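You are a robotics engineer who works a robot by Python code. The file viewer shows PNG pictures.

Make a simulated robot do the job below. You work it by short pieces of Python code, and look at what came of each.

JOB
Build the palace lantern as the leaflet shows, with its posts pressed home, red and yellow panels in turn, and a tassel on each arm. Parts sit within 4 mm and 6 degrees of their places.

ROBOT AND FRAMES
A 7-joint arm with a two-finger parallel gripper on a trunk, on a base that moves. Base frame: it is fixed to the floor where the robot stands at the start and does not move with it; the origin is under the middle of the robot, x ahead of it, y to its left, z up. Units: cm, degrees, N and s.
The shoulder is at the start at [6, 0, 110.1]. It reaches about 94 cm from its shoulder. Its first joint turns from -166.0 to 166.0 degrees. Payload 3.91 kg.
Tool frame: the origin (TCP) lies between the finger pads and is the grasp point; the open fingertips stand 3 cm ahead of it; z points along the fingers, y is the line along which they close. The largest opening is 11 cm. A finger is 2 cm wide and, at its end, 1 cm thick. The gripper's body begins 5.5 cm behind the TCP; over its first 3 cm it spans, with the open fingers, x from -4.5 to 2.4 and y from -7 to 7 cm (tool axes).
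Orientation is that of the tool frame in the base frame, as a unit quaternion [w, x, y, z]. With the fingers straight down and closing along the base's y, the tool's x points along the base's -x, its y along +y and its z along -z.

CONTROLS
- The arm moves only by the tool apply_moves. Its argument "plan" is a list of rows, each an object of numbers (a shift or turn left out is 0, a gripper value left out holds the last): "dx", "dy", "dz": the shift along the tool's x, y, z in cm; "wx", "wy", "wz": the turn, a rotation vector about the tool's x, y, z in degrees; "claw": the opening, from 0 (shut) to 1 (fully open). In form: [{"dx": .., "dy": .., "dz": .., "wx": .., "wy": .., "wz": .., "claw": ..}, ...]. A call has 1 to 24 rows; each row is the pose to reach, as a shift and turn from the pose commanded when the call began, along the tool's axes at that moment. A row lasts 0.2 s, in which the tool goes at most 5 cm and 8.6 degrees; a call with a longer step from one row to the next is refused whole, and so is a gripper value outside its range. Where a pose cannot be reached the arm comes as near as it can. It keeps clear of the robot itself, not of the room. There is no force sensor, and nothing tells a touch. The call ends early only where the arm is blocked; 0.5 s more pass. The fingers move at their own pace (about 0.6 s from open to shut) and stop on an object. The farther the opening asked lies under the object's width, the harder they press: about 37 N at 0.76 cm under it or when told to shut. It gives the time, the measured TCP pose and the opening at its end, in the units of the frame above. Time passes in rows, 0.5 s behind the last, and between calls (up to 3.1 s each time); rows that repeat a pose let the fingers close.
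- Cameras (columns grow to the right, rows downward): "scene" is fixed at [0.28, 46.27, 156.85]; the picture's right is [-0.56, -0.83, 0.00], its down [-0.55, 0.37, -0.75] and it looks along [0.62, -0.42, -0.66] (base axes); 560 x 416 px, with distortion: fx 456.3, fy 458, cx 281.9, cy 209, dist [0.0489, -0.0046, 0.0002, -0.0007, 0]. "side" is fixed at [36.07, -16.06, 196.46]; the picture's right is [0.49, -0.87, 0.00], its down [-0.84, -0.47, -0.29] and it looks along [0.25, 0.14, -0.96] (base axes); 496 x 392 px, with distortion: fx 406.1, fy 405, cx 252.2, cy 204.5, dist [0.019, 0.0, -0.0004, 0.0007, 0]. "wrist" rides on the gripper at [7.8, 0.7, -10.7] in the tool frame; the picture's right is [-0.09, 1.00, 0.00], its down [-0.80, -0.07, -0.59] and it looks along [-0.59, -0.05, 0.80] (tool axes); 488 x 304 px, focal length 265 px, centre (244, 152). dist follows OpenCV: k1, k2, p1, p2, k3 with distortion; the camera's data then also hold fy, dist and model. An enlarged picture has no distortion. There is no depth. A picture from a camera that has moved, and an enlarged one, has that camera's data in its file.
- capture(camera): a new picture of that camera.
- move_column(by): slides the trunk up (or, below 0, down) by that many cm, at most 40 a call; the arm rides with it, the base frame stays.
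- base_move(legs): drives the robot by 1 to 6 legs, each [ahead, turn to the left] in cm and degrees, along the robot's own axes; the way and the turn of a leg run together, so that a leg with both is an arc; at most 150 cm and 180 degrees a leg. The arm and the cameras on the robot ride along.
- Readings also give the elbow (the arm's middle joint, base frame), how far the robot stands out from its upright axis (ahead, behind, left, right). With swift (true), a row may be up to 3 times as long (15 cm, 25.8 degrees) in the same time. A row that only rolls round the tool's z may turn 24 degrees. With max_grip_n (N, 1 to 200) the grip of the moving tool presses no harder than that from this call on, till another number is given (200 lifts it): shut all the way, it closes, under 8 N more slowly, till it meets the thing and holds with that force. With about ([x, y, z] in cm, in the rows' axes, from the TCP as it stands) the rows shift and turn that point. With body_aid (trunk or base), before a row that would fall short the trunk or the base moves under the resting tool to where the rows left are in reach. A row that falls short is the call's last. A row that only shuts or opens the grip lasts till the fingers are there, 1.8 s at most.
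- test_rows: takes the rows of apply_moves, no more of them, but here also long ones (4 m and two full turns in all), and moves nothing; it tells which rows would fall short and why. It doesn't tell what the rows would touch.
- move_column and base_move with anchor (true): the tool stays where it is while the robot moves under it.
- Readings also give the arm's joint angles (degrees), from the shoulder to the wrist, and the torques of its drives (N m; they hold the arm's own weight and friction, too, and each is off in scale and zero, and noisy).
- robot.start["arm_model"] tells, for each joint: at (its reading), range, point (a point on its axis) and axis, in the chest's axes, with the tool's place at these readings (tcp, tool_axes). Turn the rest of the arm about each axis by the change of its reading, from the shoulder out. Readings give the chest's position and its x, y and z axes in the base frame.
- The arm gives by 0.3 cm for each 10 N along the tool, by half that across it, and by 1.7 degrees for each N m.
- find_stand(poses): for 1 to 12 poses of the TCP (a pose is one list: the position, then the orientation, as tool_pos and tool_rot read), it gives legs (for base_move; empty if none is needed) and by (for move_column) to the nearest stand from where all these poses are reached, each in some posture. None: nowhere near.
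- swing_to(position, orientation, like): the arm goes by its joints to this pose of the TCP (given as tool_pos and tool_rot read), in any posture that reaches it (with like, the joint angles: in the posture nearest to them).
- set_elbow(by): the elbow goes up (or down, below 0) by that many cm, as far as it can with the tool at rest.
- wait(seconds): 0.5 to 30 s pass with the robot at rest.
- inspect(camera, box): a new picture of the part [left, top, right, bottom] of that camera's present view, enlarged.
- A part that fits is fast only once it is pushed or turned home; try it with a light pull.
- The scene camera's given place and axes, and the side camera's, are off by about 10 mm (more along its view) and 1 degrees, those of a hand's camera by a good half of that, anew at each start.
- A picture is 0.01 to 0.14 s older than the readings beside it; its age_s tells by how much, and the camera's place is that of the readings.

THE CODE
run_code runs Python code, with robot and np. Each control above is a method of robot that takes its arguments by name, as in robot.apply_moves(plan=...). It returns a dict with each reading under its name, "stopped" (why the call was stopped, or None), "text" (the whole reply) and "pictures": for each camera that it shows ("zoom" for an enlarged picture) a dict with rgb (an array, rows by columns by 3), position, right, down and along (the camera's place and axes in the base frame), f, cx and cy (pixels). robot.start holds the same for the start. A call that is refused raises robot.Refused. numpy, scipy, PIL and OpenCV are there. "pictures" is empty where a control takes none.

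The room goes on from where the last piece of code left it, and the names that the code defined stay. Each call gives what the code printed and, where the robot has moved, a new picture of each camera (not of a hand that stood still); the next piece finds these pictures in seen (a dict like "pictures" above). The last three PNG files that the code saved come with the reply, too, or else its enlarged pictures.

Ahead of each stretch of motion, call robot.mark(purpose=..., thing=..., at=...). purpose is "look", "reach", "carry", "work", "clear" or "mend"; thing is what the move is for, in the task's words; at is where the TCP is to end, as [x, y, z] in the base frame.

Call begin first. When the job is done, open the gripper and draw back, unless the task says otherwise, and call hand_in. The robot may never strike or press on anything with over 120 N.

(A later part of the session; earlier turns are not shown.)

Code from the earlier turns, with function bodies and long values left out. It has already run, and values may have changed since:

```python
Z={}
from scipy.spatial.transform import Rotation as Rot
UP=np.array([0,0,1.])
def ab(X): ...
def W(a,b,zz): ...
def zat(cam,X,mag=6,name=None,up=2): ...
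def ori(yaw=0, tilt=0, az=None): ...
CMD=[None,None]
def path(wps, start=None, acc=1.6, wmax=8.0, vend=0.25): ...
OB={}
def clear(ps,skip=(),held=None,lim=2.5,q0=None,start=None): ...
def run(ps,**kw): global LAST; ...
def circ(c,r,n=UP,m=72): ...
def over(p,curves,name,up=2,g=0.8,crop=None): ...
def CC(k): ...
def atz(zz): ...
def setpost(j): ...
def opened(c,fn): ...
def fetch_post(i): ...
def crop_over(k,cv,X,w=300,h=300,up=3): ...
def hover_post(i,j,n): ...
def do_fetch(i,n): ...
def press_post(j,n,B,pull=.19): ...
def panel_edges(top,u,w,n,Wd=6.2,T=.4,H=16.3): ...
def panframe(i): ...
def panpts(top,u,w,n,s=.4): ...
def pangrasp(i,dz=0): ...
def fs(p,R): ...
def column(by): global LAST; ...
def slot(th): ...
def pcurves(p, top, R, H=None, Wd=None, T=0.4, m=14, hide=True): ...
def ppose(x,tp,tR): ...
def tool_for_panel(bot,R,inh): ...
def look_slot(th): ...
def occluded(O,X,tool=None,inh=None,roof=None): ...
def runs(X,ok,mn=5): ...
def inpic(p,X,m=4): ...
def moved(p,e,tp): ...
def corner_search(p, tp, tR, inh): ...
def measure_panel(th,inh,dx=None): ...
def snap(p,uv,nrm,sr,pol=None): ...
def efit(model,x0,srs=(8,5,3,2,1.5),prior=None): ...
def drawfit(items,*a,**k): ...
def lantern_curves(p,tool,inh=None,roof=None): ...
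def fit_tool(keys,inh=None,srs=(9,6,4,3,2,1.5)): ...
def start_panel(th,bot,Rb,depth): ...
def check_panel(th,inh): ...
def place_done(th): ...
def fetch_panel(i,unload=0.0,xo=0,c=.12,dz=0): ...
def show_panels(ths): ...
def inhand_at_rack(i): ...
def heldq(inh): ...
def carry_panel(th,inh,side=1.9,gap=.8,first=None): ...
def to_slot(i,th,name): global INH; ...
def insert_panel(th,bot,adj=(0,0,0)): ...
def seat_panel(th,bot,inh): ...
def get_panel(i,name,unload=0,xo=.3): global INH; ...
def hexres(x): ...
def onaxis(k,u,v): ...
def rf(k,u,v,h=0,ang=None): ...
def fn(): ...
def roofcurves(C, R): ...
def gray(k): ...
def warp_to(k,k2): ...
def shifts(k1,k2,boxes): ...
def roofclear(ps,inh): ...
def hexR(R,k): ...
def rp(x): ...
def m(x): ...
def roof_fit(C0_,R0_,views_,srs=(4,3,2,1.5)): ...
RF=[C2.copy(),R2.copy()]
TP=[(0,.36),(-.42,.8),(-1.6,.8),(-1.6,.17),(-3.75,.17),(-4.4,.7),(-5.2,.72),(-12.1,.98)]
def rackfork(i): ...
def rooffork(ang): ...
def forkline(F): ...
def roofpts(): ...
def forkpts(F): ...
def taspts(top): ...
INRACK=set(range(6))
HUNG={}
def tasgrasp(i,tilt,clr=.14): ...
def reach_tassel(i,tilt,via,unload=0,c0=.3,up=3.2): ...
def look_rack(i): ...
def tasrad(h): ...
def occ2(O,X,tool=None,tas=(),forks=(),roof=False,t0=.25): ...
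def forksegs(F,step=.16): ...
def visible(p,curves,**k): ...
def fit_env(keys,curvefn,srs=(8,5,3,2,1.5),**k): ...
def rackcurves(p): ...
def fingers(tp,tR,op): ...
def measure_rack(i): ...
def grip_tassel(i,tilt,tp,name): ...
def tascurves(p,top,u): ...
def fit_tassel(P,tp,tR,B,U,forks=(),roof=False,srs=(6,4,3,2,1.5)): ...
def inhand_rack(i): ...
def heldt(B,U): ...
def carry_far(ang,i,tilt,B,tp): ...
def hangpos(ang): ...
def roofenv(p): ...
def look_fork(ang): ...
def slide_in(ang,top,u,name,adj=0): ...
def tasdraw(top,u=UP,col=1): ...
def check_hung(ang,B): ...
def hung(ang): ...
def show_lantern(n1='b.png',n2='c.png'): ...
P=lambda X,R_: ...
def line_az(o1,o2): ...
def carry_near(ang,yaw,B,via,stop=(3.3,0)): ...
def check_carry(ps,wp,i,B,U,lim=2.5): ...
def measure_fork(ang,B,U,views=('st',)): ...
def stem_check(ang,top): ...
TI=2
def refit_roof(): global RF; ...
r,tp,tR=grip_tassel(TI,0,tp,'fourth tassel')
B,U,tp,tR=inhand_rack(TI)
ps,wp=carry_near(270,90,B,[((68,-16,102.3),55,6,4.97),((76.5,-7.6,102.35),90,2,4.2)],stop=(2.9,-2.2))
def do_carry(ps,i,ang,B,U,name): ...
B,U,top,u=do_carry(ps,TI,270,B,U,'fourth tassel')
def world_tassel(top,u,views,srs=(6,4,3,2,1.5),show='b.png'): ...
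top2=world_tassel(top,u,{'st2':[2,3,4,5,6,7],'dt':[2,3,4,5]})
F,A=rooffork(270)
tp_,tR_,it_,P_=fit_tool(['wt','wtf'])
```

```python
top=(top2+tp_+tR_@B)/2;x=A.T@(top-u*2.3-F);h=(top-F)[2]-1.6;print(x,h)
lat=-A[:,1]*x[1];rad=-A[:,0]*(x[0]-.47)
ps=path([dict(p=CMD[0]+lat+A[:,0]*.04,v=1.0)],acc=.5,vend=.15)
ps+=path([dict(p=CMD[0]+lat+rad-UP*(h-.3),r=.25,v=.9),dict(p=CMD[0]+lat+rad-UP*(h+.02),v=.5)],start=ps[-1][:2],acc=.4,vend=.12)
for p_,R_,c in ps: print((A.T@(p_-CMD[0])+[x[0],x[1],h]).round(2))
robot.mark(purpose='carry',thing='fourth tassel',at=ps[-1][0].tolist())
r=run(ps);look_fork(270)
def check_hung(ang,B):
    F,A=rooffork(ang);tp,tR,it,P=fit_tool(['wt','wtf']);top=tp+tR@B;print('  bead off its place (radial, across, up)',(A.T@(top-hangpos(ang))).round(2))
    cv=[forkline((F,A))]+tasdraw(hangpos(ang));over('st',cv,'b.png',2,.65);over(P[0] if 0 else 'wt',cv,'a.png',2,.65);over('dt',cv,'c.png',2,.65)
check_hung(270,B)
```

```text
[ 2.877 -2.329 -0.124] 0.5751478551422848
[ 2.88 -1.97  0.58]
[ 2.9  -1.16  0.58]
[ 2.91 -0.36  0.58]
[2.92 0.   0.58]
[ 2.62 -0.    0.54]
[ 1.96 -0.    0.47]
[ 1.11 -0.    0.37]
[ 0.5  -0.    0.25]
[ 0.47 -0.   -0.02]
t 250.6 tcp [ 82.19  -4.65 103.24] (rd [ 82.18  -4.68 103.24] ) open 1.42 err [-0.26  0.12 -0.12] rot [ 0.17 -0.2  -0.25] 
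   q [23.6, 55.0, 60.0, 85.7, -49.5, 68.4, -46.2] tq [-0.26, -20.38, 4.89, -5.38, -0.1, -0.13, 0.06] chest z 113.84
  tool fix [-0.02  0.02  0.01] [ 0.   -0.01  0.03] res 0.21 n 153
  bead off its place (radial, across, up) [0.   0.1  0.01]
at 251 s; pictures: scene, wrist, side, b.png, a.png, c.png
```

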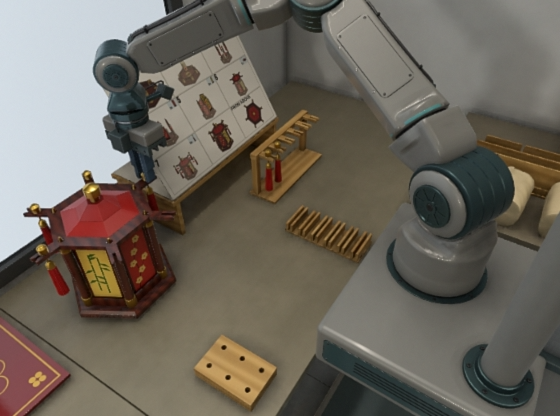

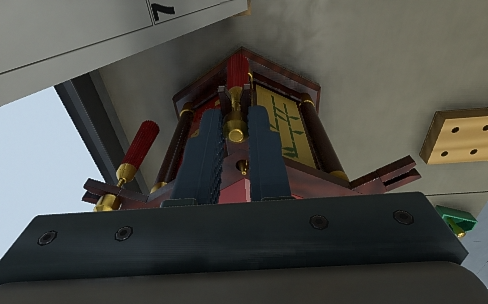

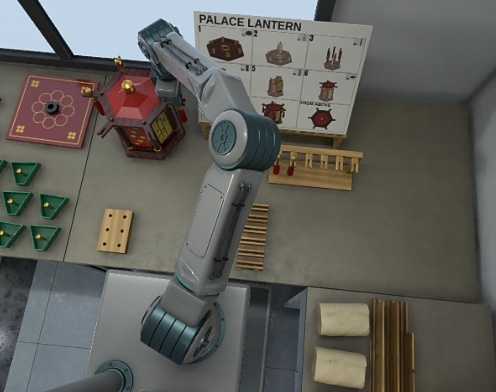

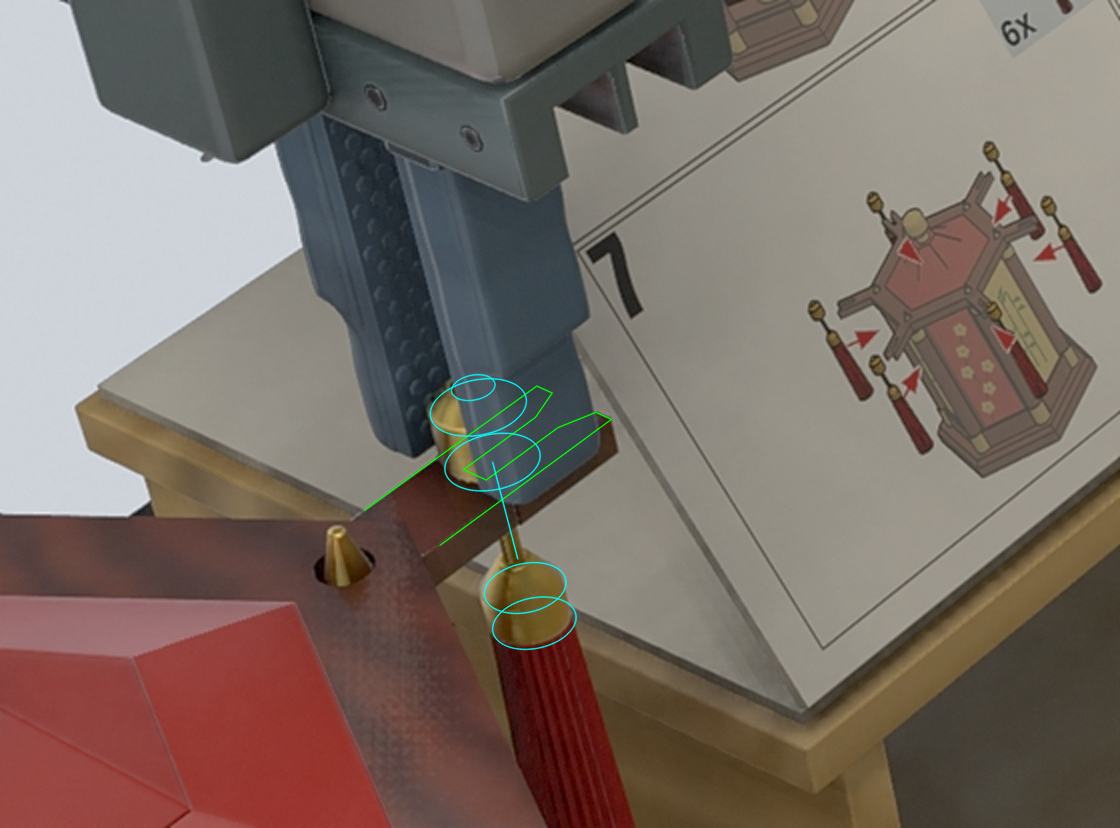

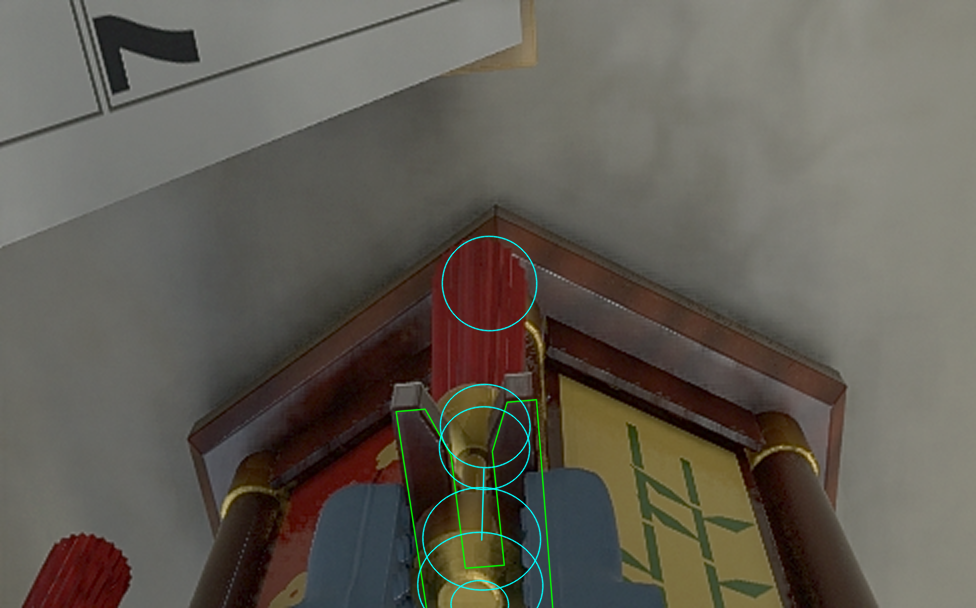

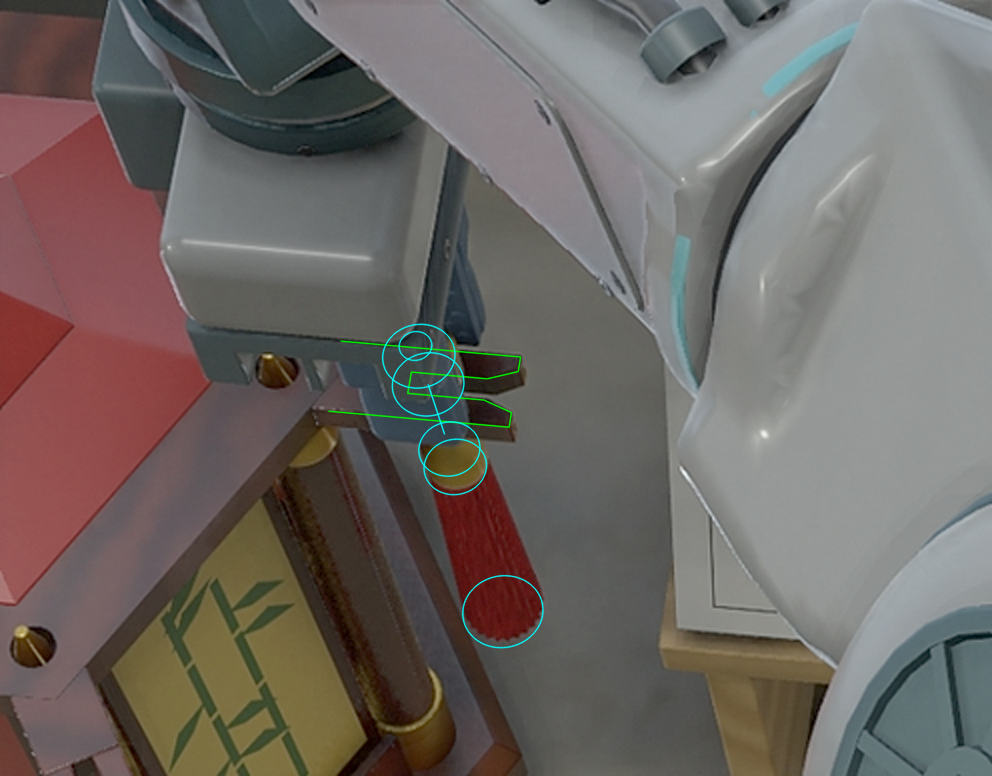

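```python
hung(270);TI=1
ps,g=reach_tassel(TI,0,[dict(p=W(75,-13,106),R=ori(66),r=5,v=4.9)],c0=.28,up=3.4);Q=clear(ps,lim=4)
for (p_,R_,c),q in zip(ps,Q): print(ab(p_).round(1),round(c,2),q.round(0))
```

```text
17 rows, reach 49.3..59.5 {('leaflet', 'fing'): (3.53, 0), ('leaflet', 'body'): (3.06, 0), ('roof', 'fing'): (1.82, 0), ('L1', 'fing'): (2.36, 0), ('slot300', 'fing'): (3.72, 0), ('slot240', 'fing'): (3.61, 0), ('F270', 'fing'): (0.39, 0), ('H270', 'fing'): (0.39, 0), ('T0', 'fing'): (1.53, 16), ('T1', 'fing'): (1.26, 16), ('rack', 'fing'): (2.8, 16), ('RF0', 'fing'): (2.47, 16), ('RF1', 'fing'): (2.35, 16), ('RF2', 'fing'): (2.36, 16)}
  q end [ 54.  42.  41. 104. -37.  48.   4.] min [ 23.  38.  41.  84. -49.  48. -48.] max [ 55.  55.  62. 107. -35.  72.   5.] maxstep [5. 4. 2. 7. 2. 4. 6.] elbow [ 43. -37. 140.]
[ 82.5  -4.8 103.4] 0.28 [ 23.  55.  60.  85. -49.  69. -47.]
[ 82.5  -4.8 104.2] 0.28 [ 24.  55.  60.  84. -49.  70. -47.]
[ 82.4  -4.9 106.2] 0.28 [ 24.  53.  62.  84. -48.  72. -48.]
[ 80.4  -7.  106.5] 0.28 [ 28.  50.  62.  89. -46.  69. -42.]
[ 78.   -9.7 106.3] 0.28 [ 33.  46.  62.  96. -44.  66. -36.]
[ 76.1 -12.4 106. ] 0.28 [ 38.  43.  61. 101. -43.  62. -31.]
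[ 74.8 -15.  105.5] 0.28 [ 41.  41.  60. 104. -41.  60. -26.]
[ 74.1 -17.6 105. ] 0.28 [ 44.  40.  58. 106. -40.  58. -21.]
[ 73.6 -20.1 104.4] 0.28 [ 46.  39.  56. 106. -39.  56. -17.]
[ 73.1 -22.7 103.9] 0.28 [ 48.  39.  54. 107. -38.  55. -13.]
[ 72.5 -25.3 103.3] 0.28 [ 50.  38.  52. 107. -37.  53.  -9.]
[ 72.  -27.8 102.8] 0.28 [ 51.  38.  50. 107. -36.  52.  -5.]
[ 71.5 -30.4 102.2] 0.28 [ 53.  38.  48. 107. -36.  51.  -1.]
[ 71.  -32.9 101.6] 0.28 [ 54.  38.  45. 107. -35.  50.   3.]
[ 70.8 -35.2 100.4] 0.28 [ 55.  39.  43. 106. -35.  49.   5.]
[ 71.1 -36.5  98.9] 0.28 [ 54.  42.  42. 104. -36.  48.   4.]
[ 71.2 -37.   98.3] 0.28 [ 54.  42.  41. 104. -37.  48.   4.]
at 251 s; pictures: none, as the robot has not moved
```

```python
robot.mark(purpose='reach',thing='fifth tassel',at=g.tolist())
run(ps);look_rack(TI);tp,tR=measure_rack(TI);print(ab(tp-g));show_lantern();refit_roof()
```

```text
t 254.7 tcp [ 70.78 -36.86  98.23] (rd [ 70.7  -36.86  98.19] ) open 3.05 err [-0.4   0.19 -0.06] rot [ 0.06  0.35 -0.12] 
   q [54.7, 42.6, 41.4, 104.4, -37.0, 47.9, 4.4] tq [-1.05, -18.0, 2.87, -6.4, 0.0, 0.03, 0.16] chest z 114.07
  tool fix [0.11 0.03 0.02] [ 0.05  0.01 -0.  ] res 0.24 n 637
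[-0.388  0.065  2.117]
roof moved [ 0.014 -0.002  0.093] res 0.31 now [ 82.14   7.32 100.07]
at 255 s; pictures: scene, wrist, side, a.png, b.png, c.png
```

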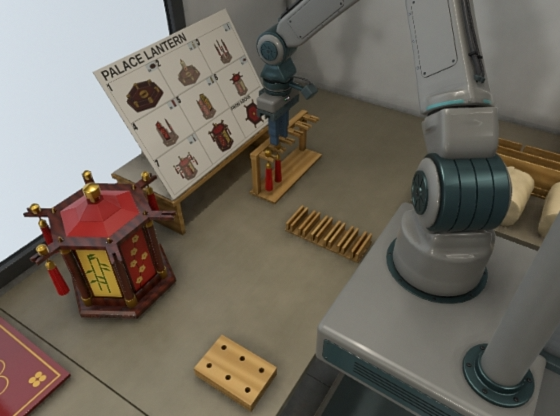

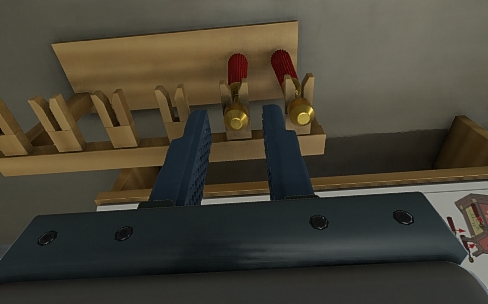

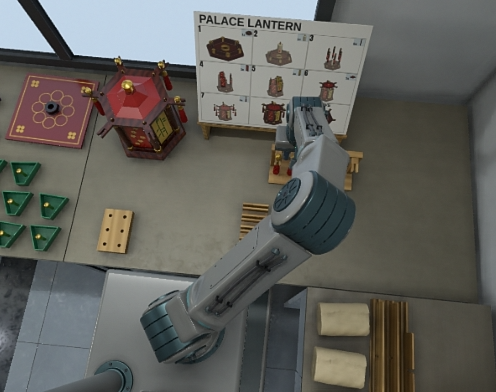

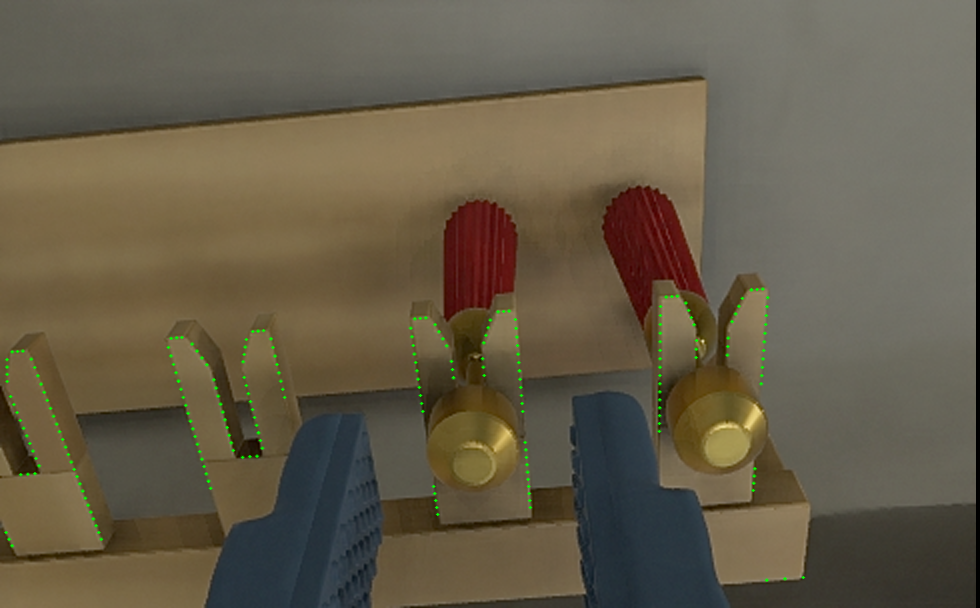

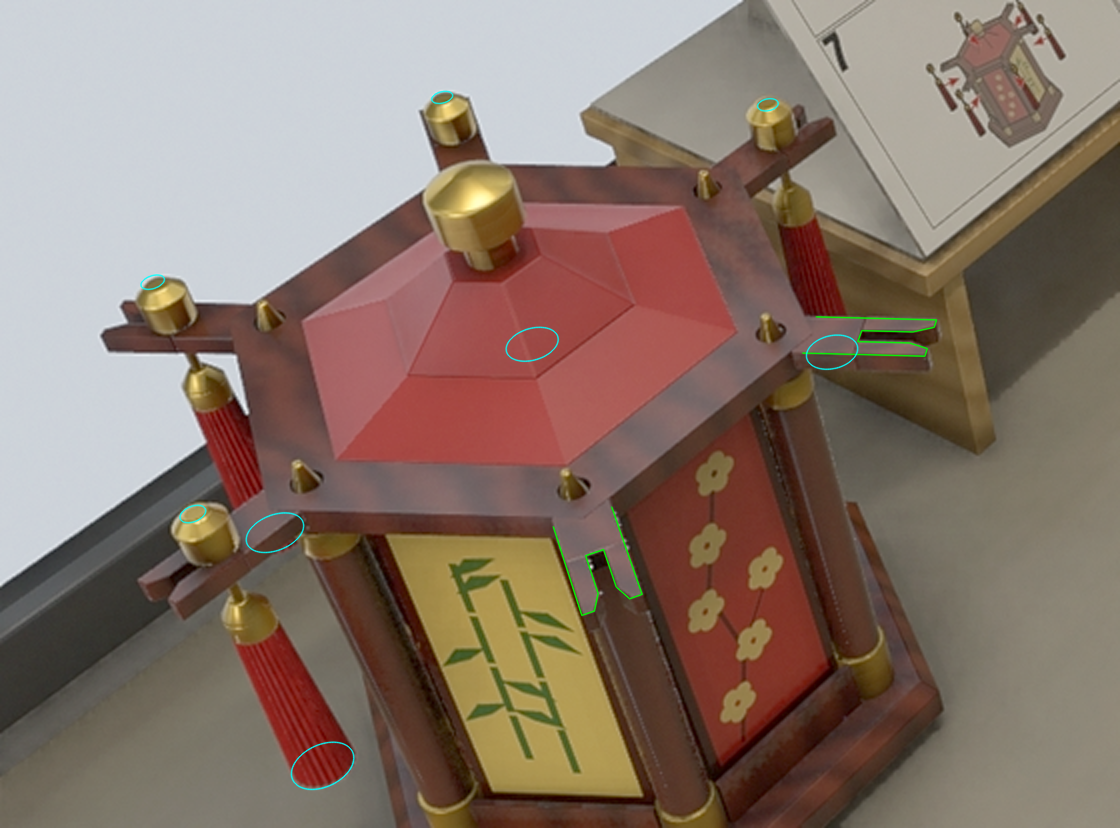

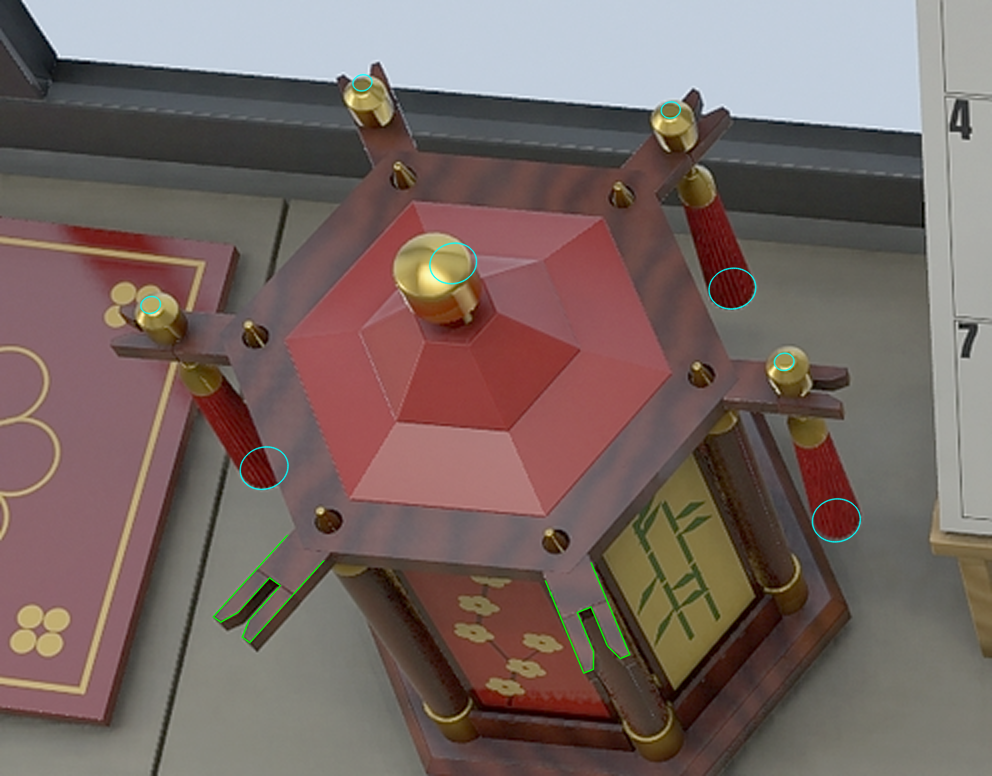

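```python
r,tp,tR=grip_tassel(TI,0,tp,'fifth tassel');assert 1.3<r['opening']<1.6
B,U,tp,tR=inhand_rack(TI)
ps,wp=carry_near(150,-30,B,[((65.3,0,102.3),-22,8,4.97),((66.6,14.2,102.35),-30,2.5,4.8)]);check_carry(ps,wp,TI,B,U,3)
```

```text
t 256.5 tcp [ 71.3  -36.99  96.07] (rd [ 71.12 -37.04  96.02] ) open 1.45 err [-0.27  0.12 -0.1 ] rot [ 0.07 -0.01 -0.06] 
   q [53.2, 44.8, 39.4, 104.1, -38.6, 45.5, 5.5] tq [-0.84, -19.55, 3.1, -5.62, 0.09, 0.15, 0.07] chest z 114.07
  tool fix [ 0.02  0.03 -0.02] [ 0.04  0.02 -0.01] res 0.22 n 562
  tool-g [ 0.04 -0.06 -0.09]
  tool fix [ 0.02  0.03 -0.02] [ 0.04  0.02 -0.01] res 0.22 n 562
  from rack [0.039 0.057 1.444]
  in hand [-0.01   0.059  1.443] change [0.05 0.   0.   0.09 0.06] lean [0.1 0.1] res 0.26
16 rows, reach 41.0..54.2 {('rack', 'fing'): (2.05, 0), ('rack', 'held'): (2.23, 0), ('T0', 'fing'): (2.67, 0), ('T0', 'held'): (2.56, 0), ('RF0', 'fing'): (2.62, 0), ('RF2', 'fing'): (2.16, 0), ('RF2', 'held'): (2.69, 0), ('RF0', 'held'): (2.37, 3), ('F150', 'fing'): (0.75, 15), ('F150', 'held'): (0.56, 15)}
  q end [ -8.  39.  39.  97. -29.  55.  86.] min [ -8.  26.  39.  97. -38.  39.   5.] max [ 58.  44.  44. 124. -27.  55.  88.] maxstep [8. 4. 2. 5. 2. 2. 9.] elbow [ 51. -10. 142.]
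100 rows, reach 40.9..54.2 {('rack', 'fing'): (1.75, 0), ('rack', 'held'): (2.02, 0), ('T0', 'fing'): (2.67, 0), ('T0', 'held'): (2.56, 0), ('RF0', 'fing'): (2.59, 0), ('RF2', 'fing'): (2.14, 0), ('RF2', 'held'): (2.66, 3), ('RF0', 'held'): (2.33, 13), ('F210', 'fing'): (2.87, 72), ('F150', 'fing'): (0.75, 99), ('F150', 'held'): (0.56, 99)}
  q end [ -8.  39.  39.  97. -29.  55.  86.] min [ -8.  26.  39.  97. -38.  39.   5.] max [ 58.  44.  45. 124. -27.  55.  88.] maxstep [1. 1. 0. 1. 0. 1. 1.] elbow [ 51. -10. 142.]
[ 70.9 -37.   95.2] [ 54.  44.  40. 105. -38.  46.   5.]
[ 68.6 -37.   95.2] [ 56.  42.  40. 109. -38.  44.   5.]
[ 66.5 -36.2  95.5] [ 58.  39.  41. 114. -38.  41.   5.]
[ 66.  -32.2  96.8] [ 56.  35.  42. 118. -37.  41.   9.]
[ 65.8 -27.4  97.9] [ 51.  32.  43. 121. -35.  40.  16.]
[ 65.7 -22.5  98.7] [ 46.  30.  44. 123. -33.  39.  25.]
[ 65.6 -17.7  99.5] [ 40.  28.  44. 124. -31.  39.  34.]
[ 65.5 -12.8 100.3] [ 33.  27.  44. 124. -29.  40.  43.]
[ 65.4  -7.9 101. ] [ 26.  26.  44. 123. -28.  41.  52.]
[ 65.4  -3.1 101.7] [ 19.  26.  44. 120. -27.  43.  61.]
[ 65.6   1.8 102.2] [ 11.  28.  43. 117. -27.  45.  70.]
[ 65.9   6.5 102.3] [  4.  30.  42. 112. -27.  47.  78.]
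[ 66.3  11.  102.3] [ -3.  33.  40. 107. -28.  50.  84.]
[ 66.9  13.9 102.3] [ -7.  36.  39. 102. -28.  52.  88.]
[ 68.7  14.5 102.3] [ -8.  38.  39.  98. -29.  54.  87.]
[ 69.6  14.7 102.3] [ -8.  39.  39.  97. -29.  55.  86.]
at 256 s; pictures: scene, wrist, side, b.png, a.png
```

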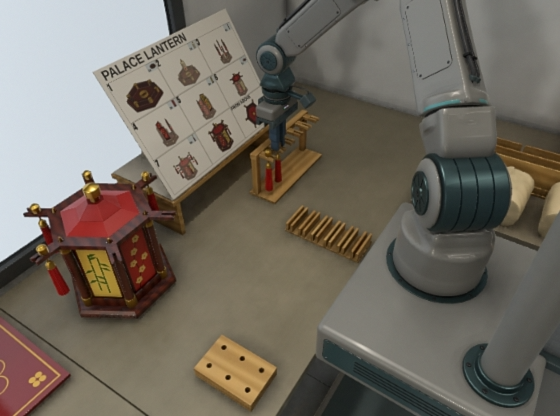

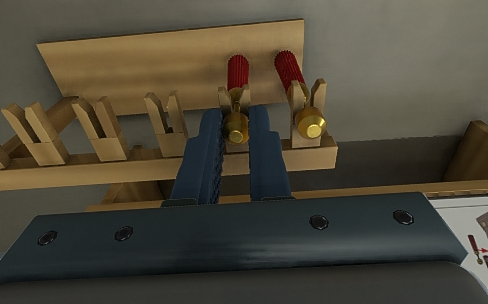

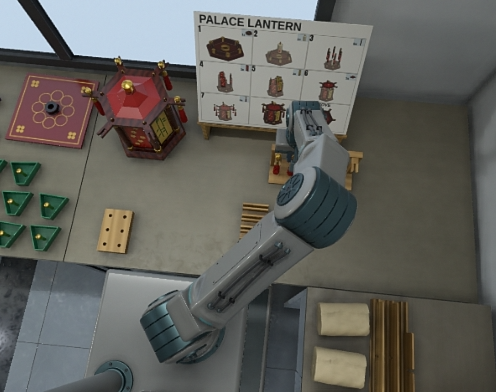

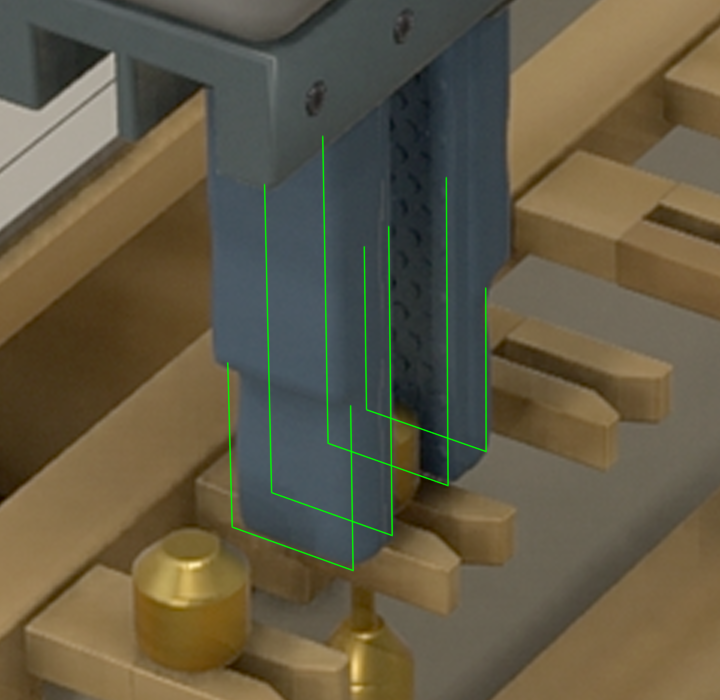

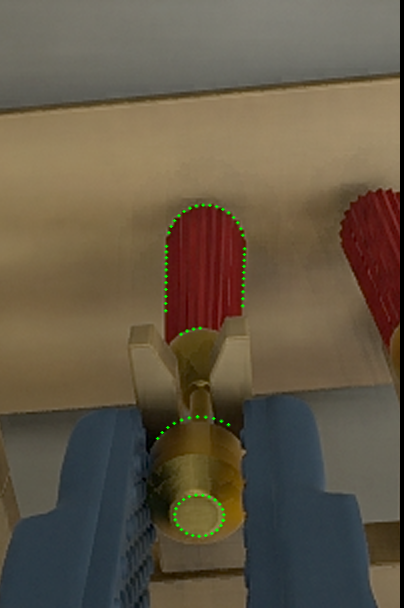

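```python
def measure_fork(ang,B,U,views=()):
    F,A=rooffork(ang);tp,tR,it,P=fit_tool(['wt','wtf'])
    B,U,it2=fit_tassel(P[:1]+[CC(k) for k in views],tp,tR,B,U,forks=[rooffork(ang)],roof=True,srs=(4,3,2,1.5))
    top=tp+tR@B;u=tR@U;s=top-u*2.5;x=A.T@(s-F);print('  stem in fork frame',x[:2].round(2),'bead over fork %.2f'%((top-F)[2]-1.6))
    drawfit([q for q in it+it2 if q[0]['rgb'] is P[0]['rgb']],'a.png')
    cv=[forkline((F,A))]+[(circ(top+u*h,r,u),1) for h,r in TP[1:3]+TP[5:]]+[(np.array([top-u*1.6,top-u*3.75]),1)]
    over('st',cv,'b.png',2,.65);over('dt',cv,'c.png',2,.65)
    return B,U,top,u
B[1]=.03;B,U,top,u=do_carry(ps,TI,150,B,U,'fifth tassel')
```

```text
t 260.0 tcp [ 69.22  14.8  103.51] (rd [ 69.35  14.86 103.67] ) open 1.45 err [-0.29  0.19 -0.25] rot [-0.11  0.32  0.1 ] 
   q [-8.4, 39.2, 38.3, 96.4, -28.4, 54.6, 86.5] tq [-0.91, -19.3, 2.6, -6.85, -0.03, 0.03, 0.07] chest z 114.08
  tool fix [0.09 0.03 0.06] [ 0.01 -0.01  0.01] res 0.28 n 96
  in hand [0.009 0.047 1.442] change [-0.02  0.02  0.   -0.03 -0.13] lean [0.4 0.3] res 0.30
  stem in fork frame [ 3.4  -0.07] bead over fork 0.52
at 260 s; pictures: scene, wrist, side, a.png, b.png, c.png
```

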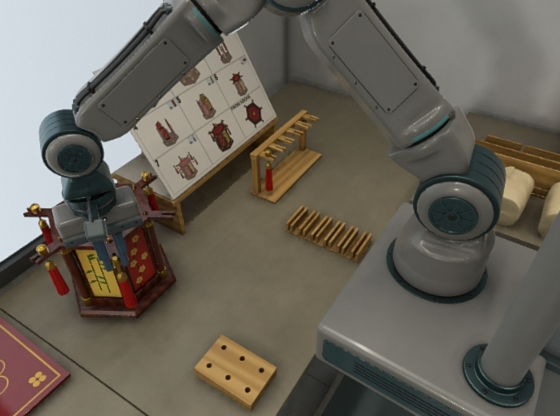

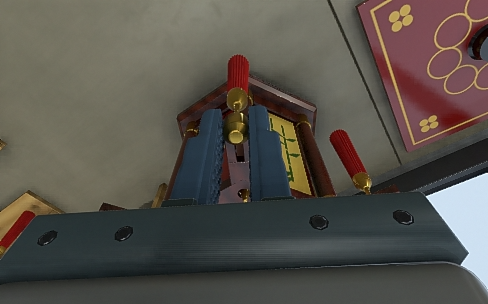

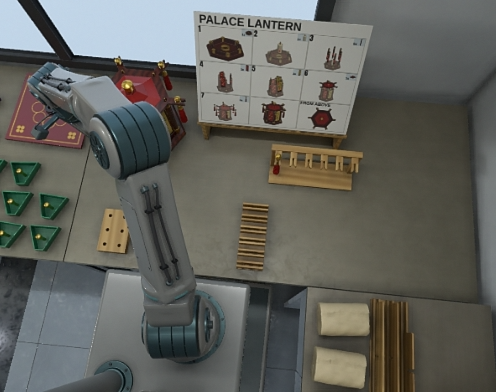

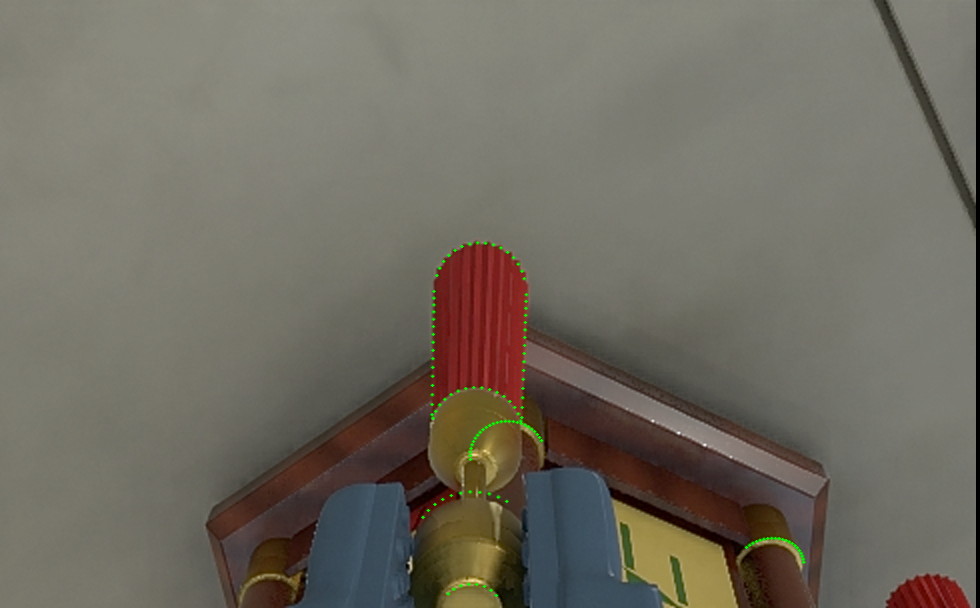

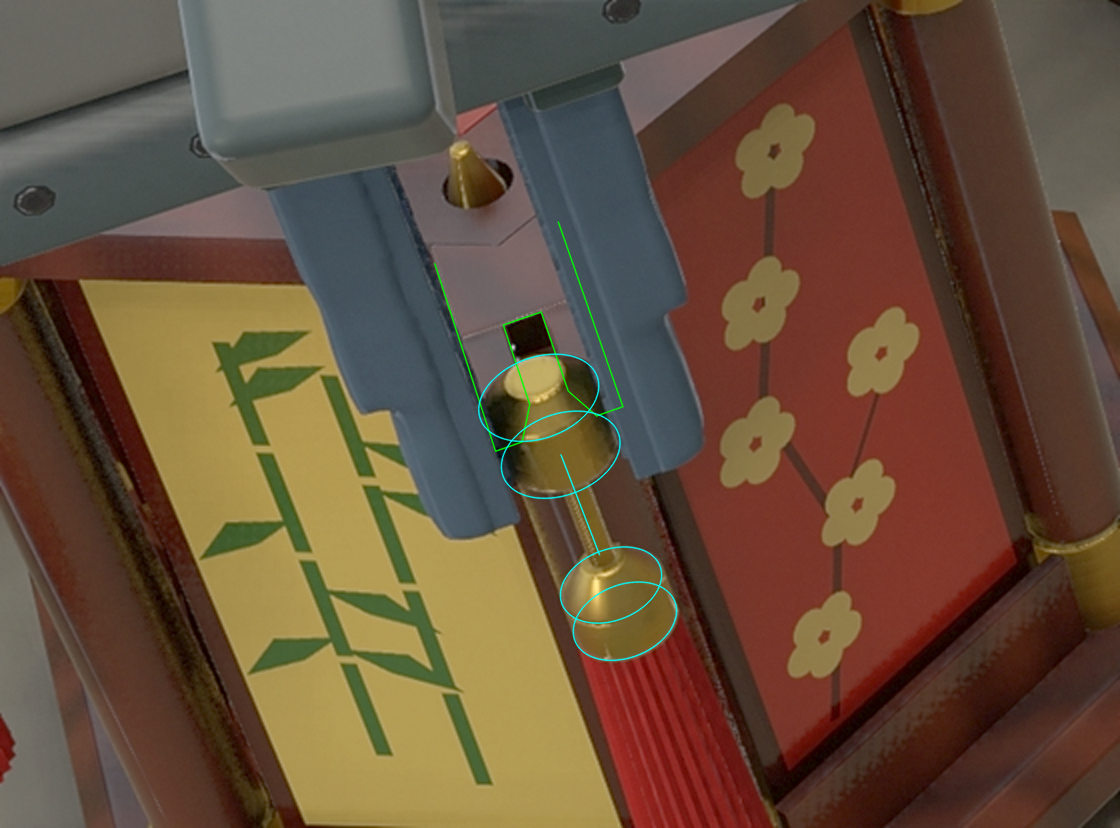

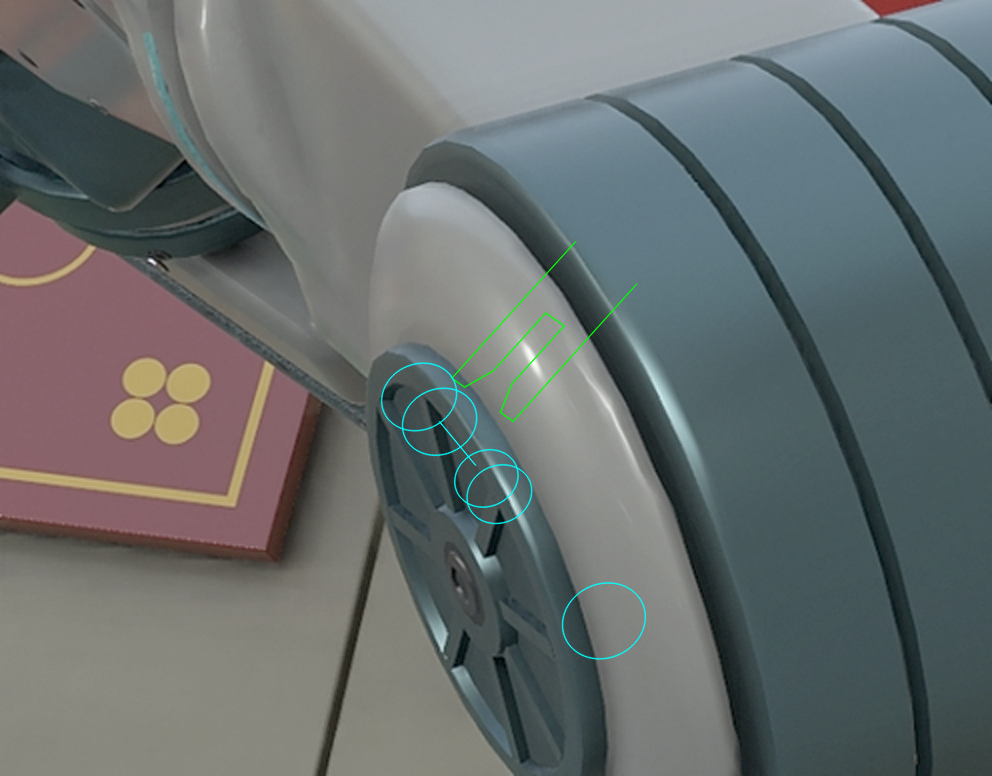

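```python
r=slide_in(150,top,u,'fifth tassel',adj=.01);look_fork(150);check_hung(150,B)
```

```text
t 261.2 tcp [ 71.76  13.06 103.11] (rd [ 71.93  13.19 103.07] ) open 1.45 err [-0.29  0.01 -0.15] rot [0.02 0.16 0.03] 
   q [-5.9, 41.2, 38.6, 93.9, -29.6, 55.5, 83.8] tq [-0.66, -20.02, 2.49, -6.94, 0.02, 0.2, 0.13] chest z 114.07
  tool fix [0.08 0.09 0.  ] [ 0.   -0.    0.03] res 0.21 n 151
  bead off its place (radial, across, up) [-0.07  0.08  0.07]
at 261 s; pictures: scene, wrist, side, b.png, a.png, c.png
```

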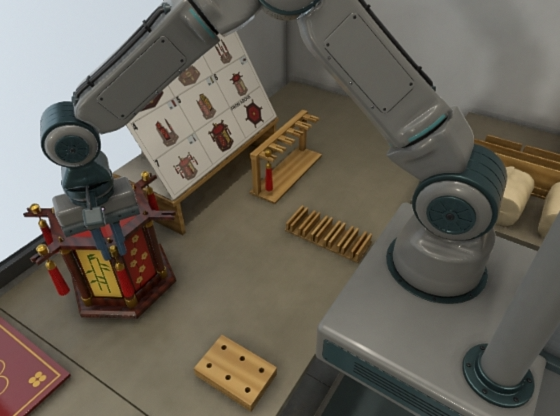

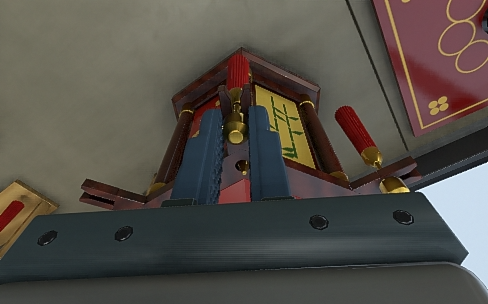

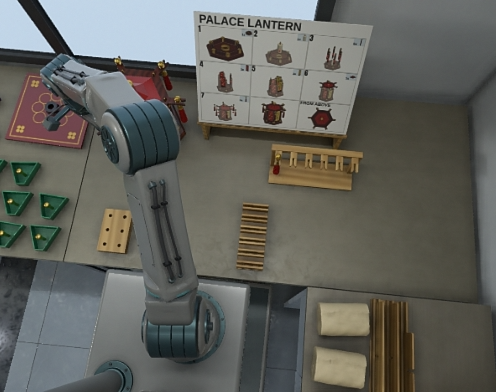

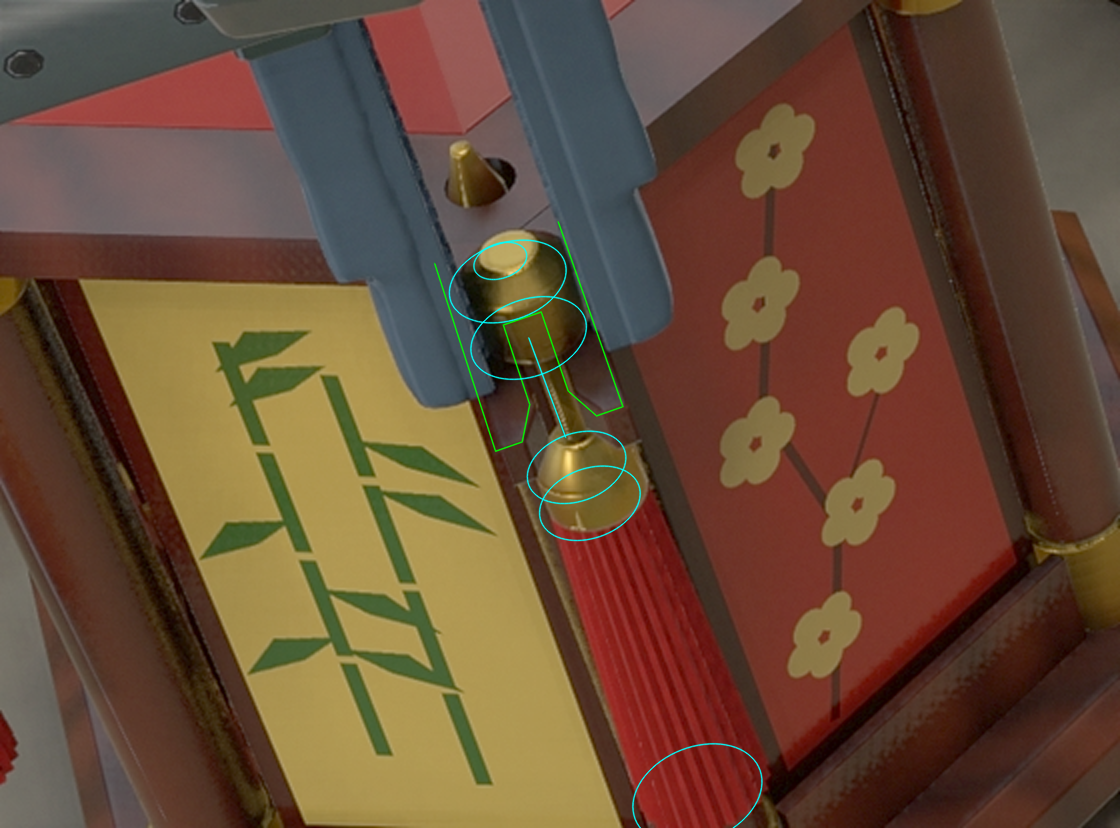

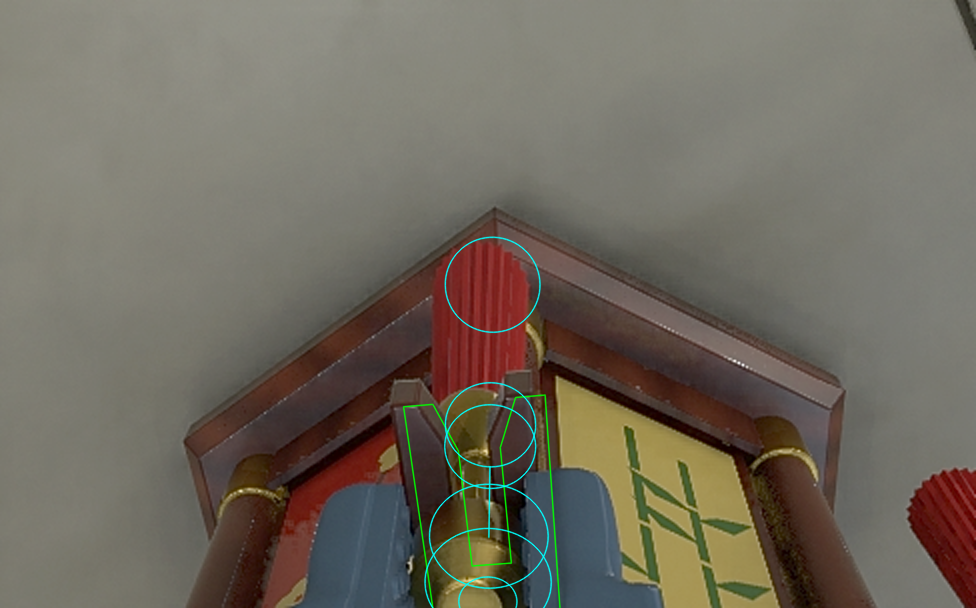

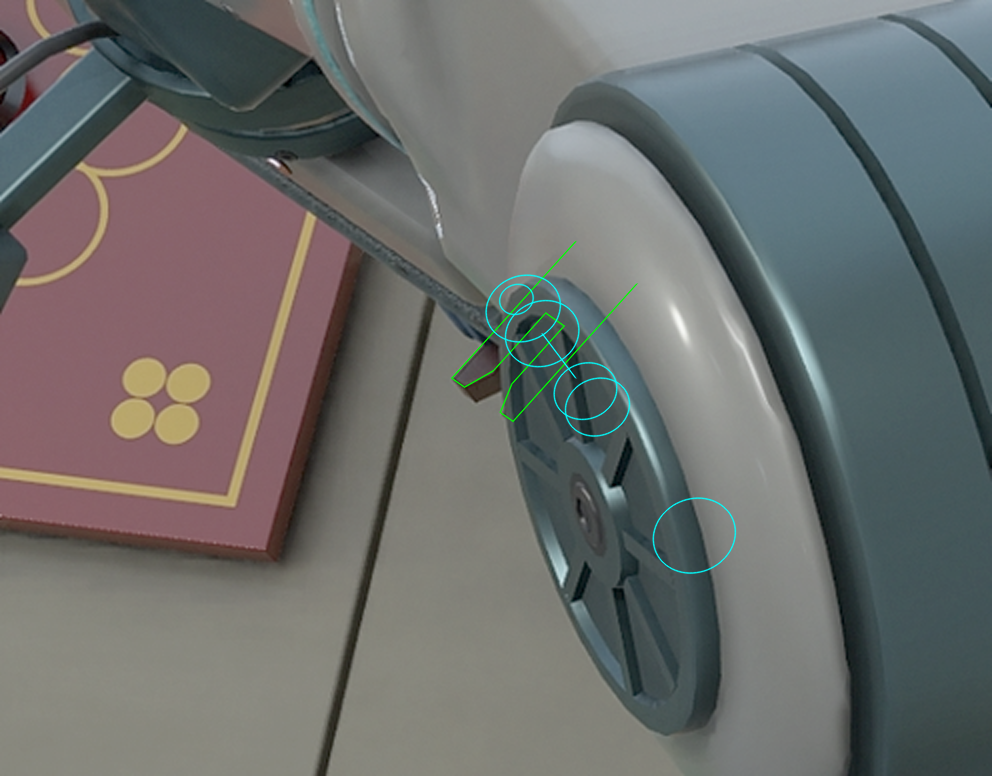

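```python
hung(150);TI=0
ps,g=reach_tassel(TI,0,[dict(p=W(70,0,106.3),R=ori(-21),r=6,v=4.9)],unload=-.08,c0=.28,up=3.5);Q=clear(ps,lim=3)
for (p_,R_,c),q in zip(ps,Q): print(ab(p_).round(1),round(c,2),q.round(0))
robot.mark(purpose='reach',thing='sixth tassel',at=g.tolist())
run(ps);look_rack(TI);tp,tR=measure_rack(TI);print(ab(tp-g));show_lantern();refit_roof()
```

```text
17 rows, reach 46.1..55.9 {('roof', 'fing'): (0.9, 0), ('L3', 'fing'): (1.65, 0), ('F150', 'fing'): (0.17, 0), ('H150', 'fing'): (0.0, 0), ('F210', 'fing'): (2.76, 7), ('T0', 'fing'): (1.26, 16), ('RF0', 'fing'): (2.35, 16), ('rack', 'fing'): (2.8, 16), ('RF1', 'fing'): (2.38, 16)}
  q end [ 51.  41.  42. 107. -37.  46.   9.] min [ -6.  29.  38.  93. -37.  46.   9.] max [ 51.  41.  45. 114. -27.  59.  84.] maxstep [7. 3. 1. 6. 2. 3. 8.] elbow [ 44. -35. 141.]
[ 72.1  13.1 103.2] 0.0 [ -6.  41.  38.  94. -30.  56.  84.]
[ 72.1  13.1 103.2] 0.28 [ -6.  41.  38.  94. -30.  56.  84.]
[ 72.1  13.1 103.9] 0.28 [ -6.  41.  39.  94. -29.  56.  83.]
[ 72.   13.  105.9] 0.28 [ -5.  39.  40.  93. -28.  59.  83.]
[ 71.7  10.6 106.6] 0.28 [ -1.  37.  41.  96. -27.  58.  79.]
[ 71.    6.3 106.5] 0.28 [  5.  34.  42. 102. -27.  55.  73.]
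[ 70.4   1.7 106.3] 0.28 [ 12.  31.  44. 107. -27.  53.  65.]
[ 70.1  -2.8 105.8] 0.28 [ 19.  30.  45. 110. -27.  51.  58.]
[ 70.2  -7.4 105.1] 0.28 [ 25.  29.  45. 112. -27.  49.  50.]
[ 70.3 -11.9 104.3] 0.28 [ 31.  30.  45. 114. -28.  48.  42.]
[ 70.4 -16.4 103.6] 0.28 [ 37.  31.  45. 114. -29.  47.  34.]
[ 70.5 -20.9 102.8] 0.28 [ 42.  32.  45. 113. -31.  47.  26.]
[ 70.6 -25.4 102.1] 0.28 [ 47.  34.  45. 112. -32.  47.  19.]
[ 70.7 -29.  101.5] 0.28 [ 50.  36.  45. 110. -34.  48.  13.]
[ 70.8 -31.1 100.3] 0.28 [ 51.  38.  44. 109. -35.  47.  10.]
[ 71.1 -32.4  98.8] 0.28 [ 51.  40.  42. 108. -37.  46.  10.]
[ 71.2 -32.8  98.3] 0.28 [ 51.  41.  42. 107. -37.  46.   9.]
t 265.3 tcp [ 70.99 -32.72  98.22] (rd [ 70.81 -32.66  98.25] ) open 3.06 err [-0.19  0.1  -0.07] rot [ 0.14  0.15 -0.23] 
   q [51.3, 40.8, 41.6, 108.0, -36.9, 45.8, 9.6] tq [-0.43, -18.67, 2.92, -5.95, -0.03, 0.15, 0.06] chest z 114.09
  tool fix [-0.07  0.03 -0.01] [ 0.02  0.02 -0.  ] res 0.23 n 531
[-0.36  -0.022  2.072]
roof moved [-0.002 -0.012  0.111] res 0.31 now [ 82.13   7.31 100.07]
at 265 s; pictures: scene, wrist, side, a.png, b.png, c.png
```

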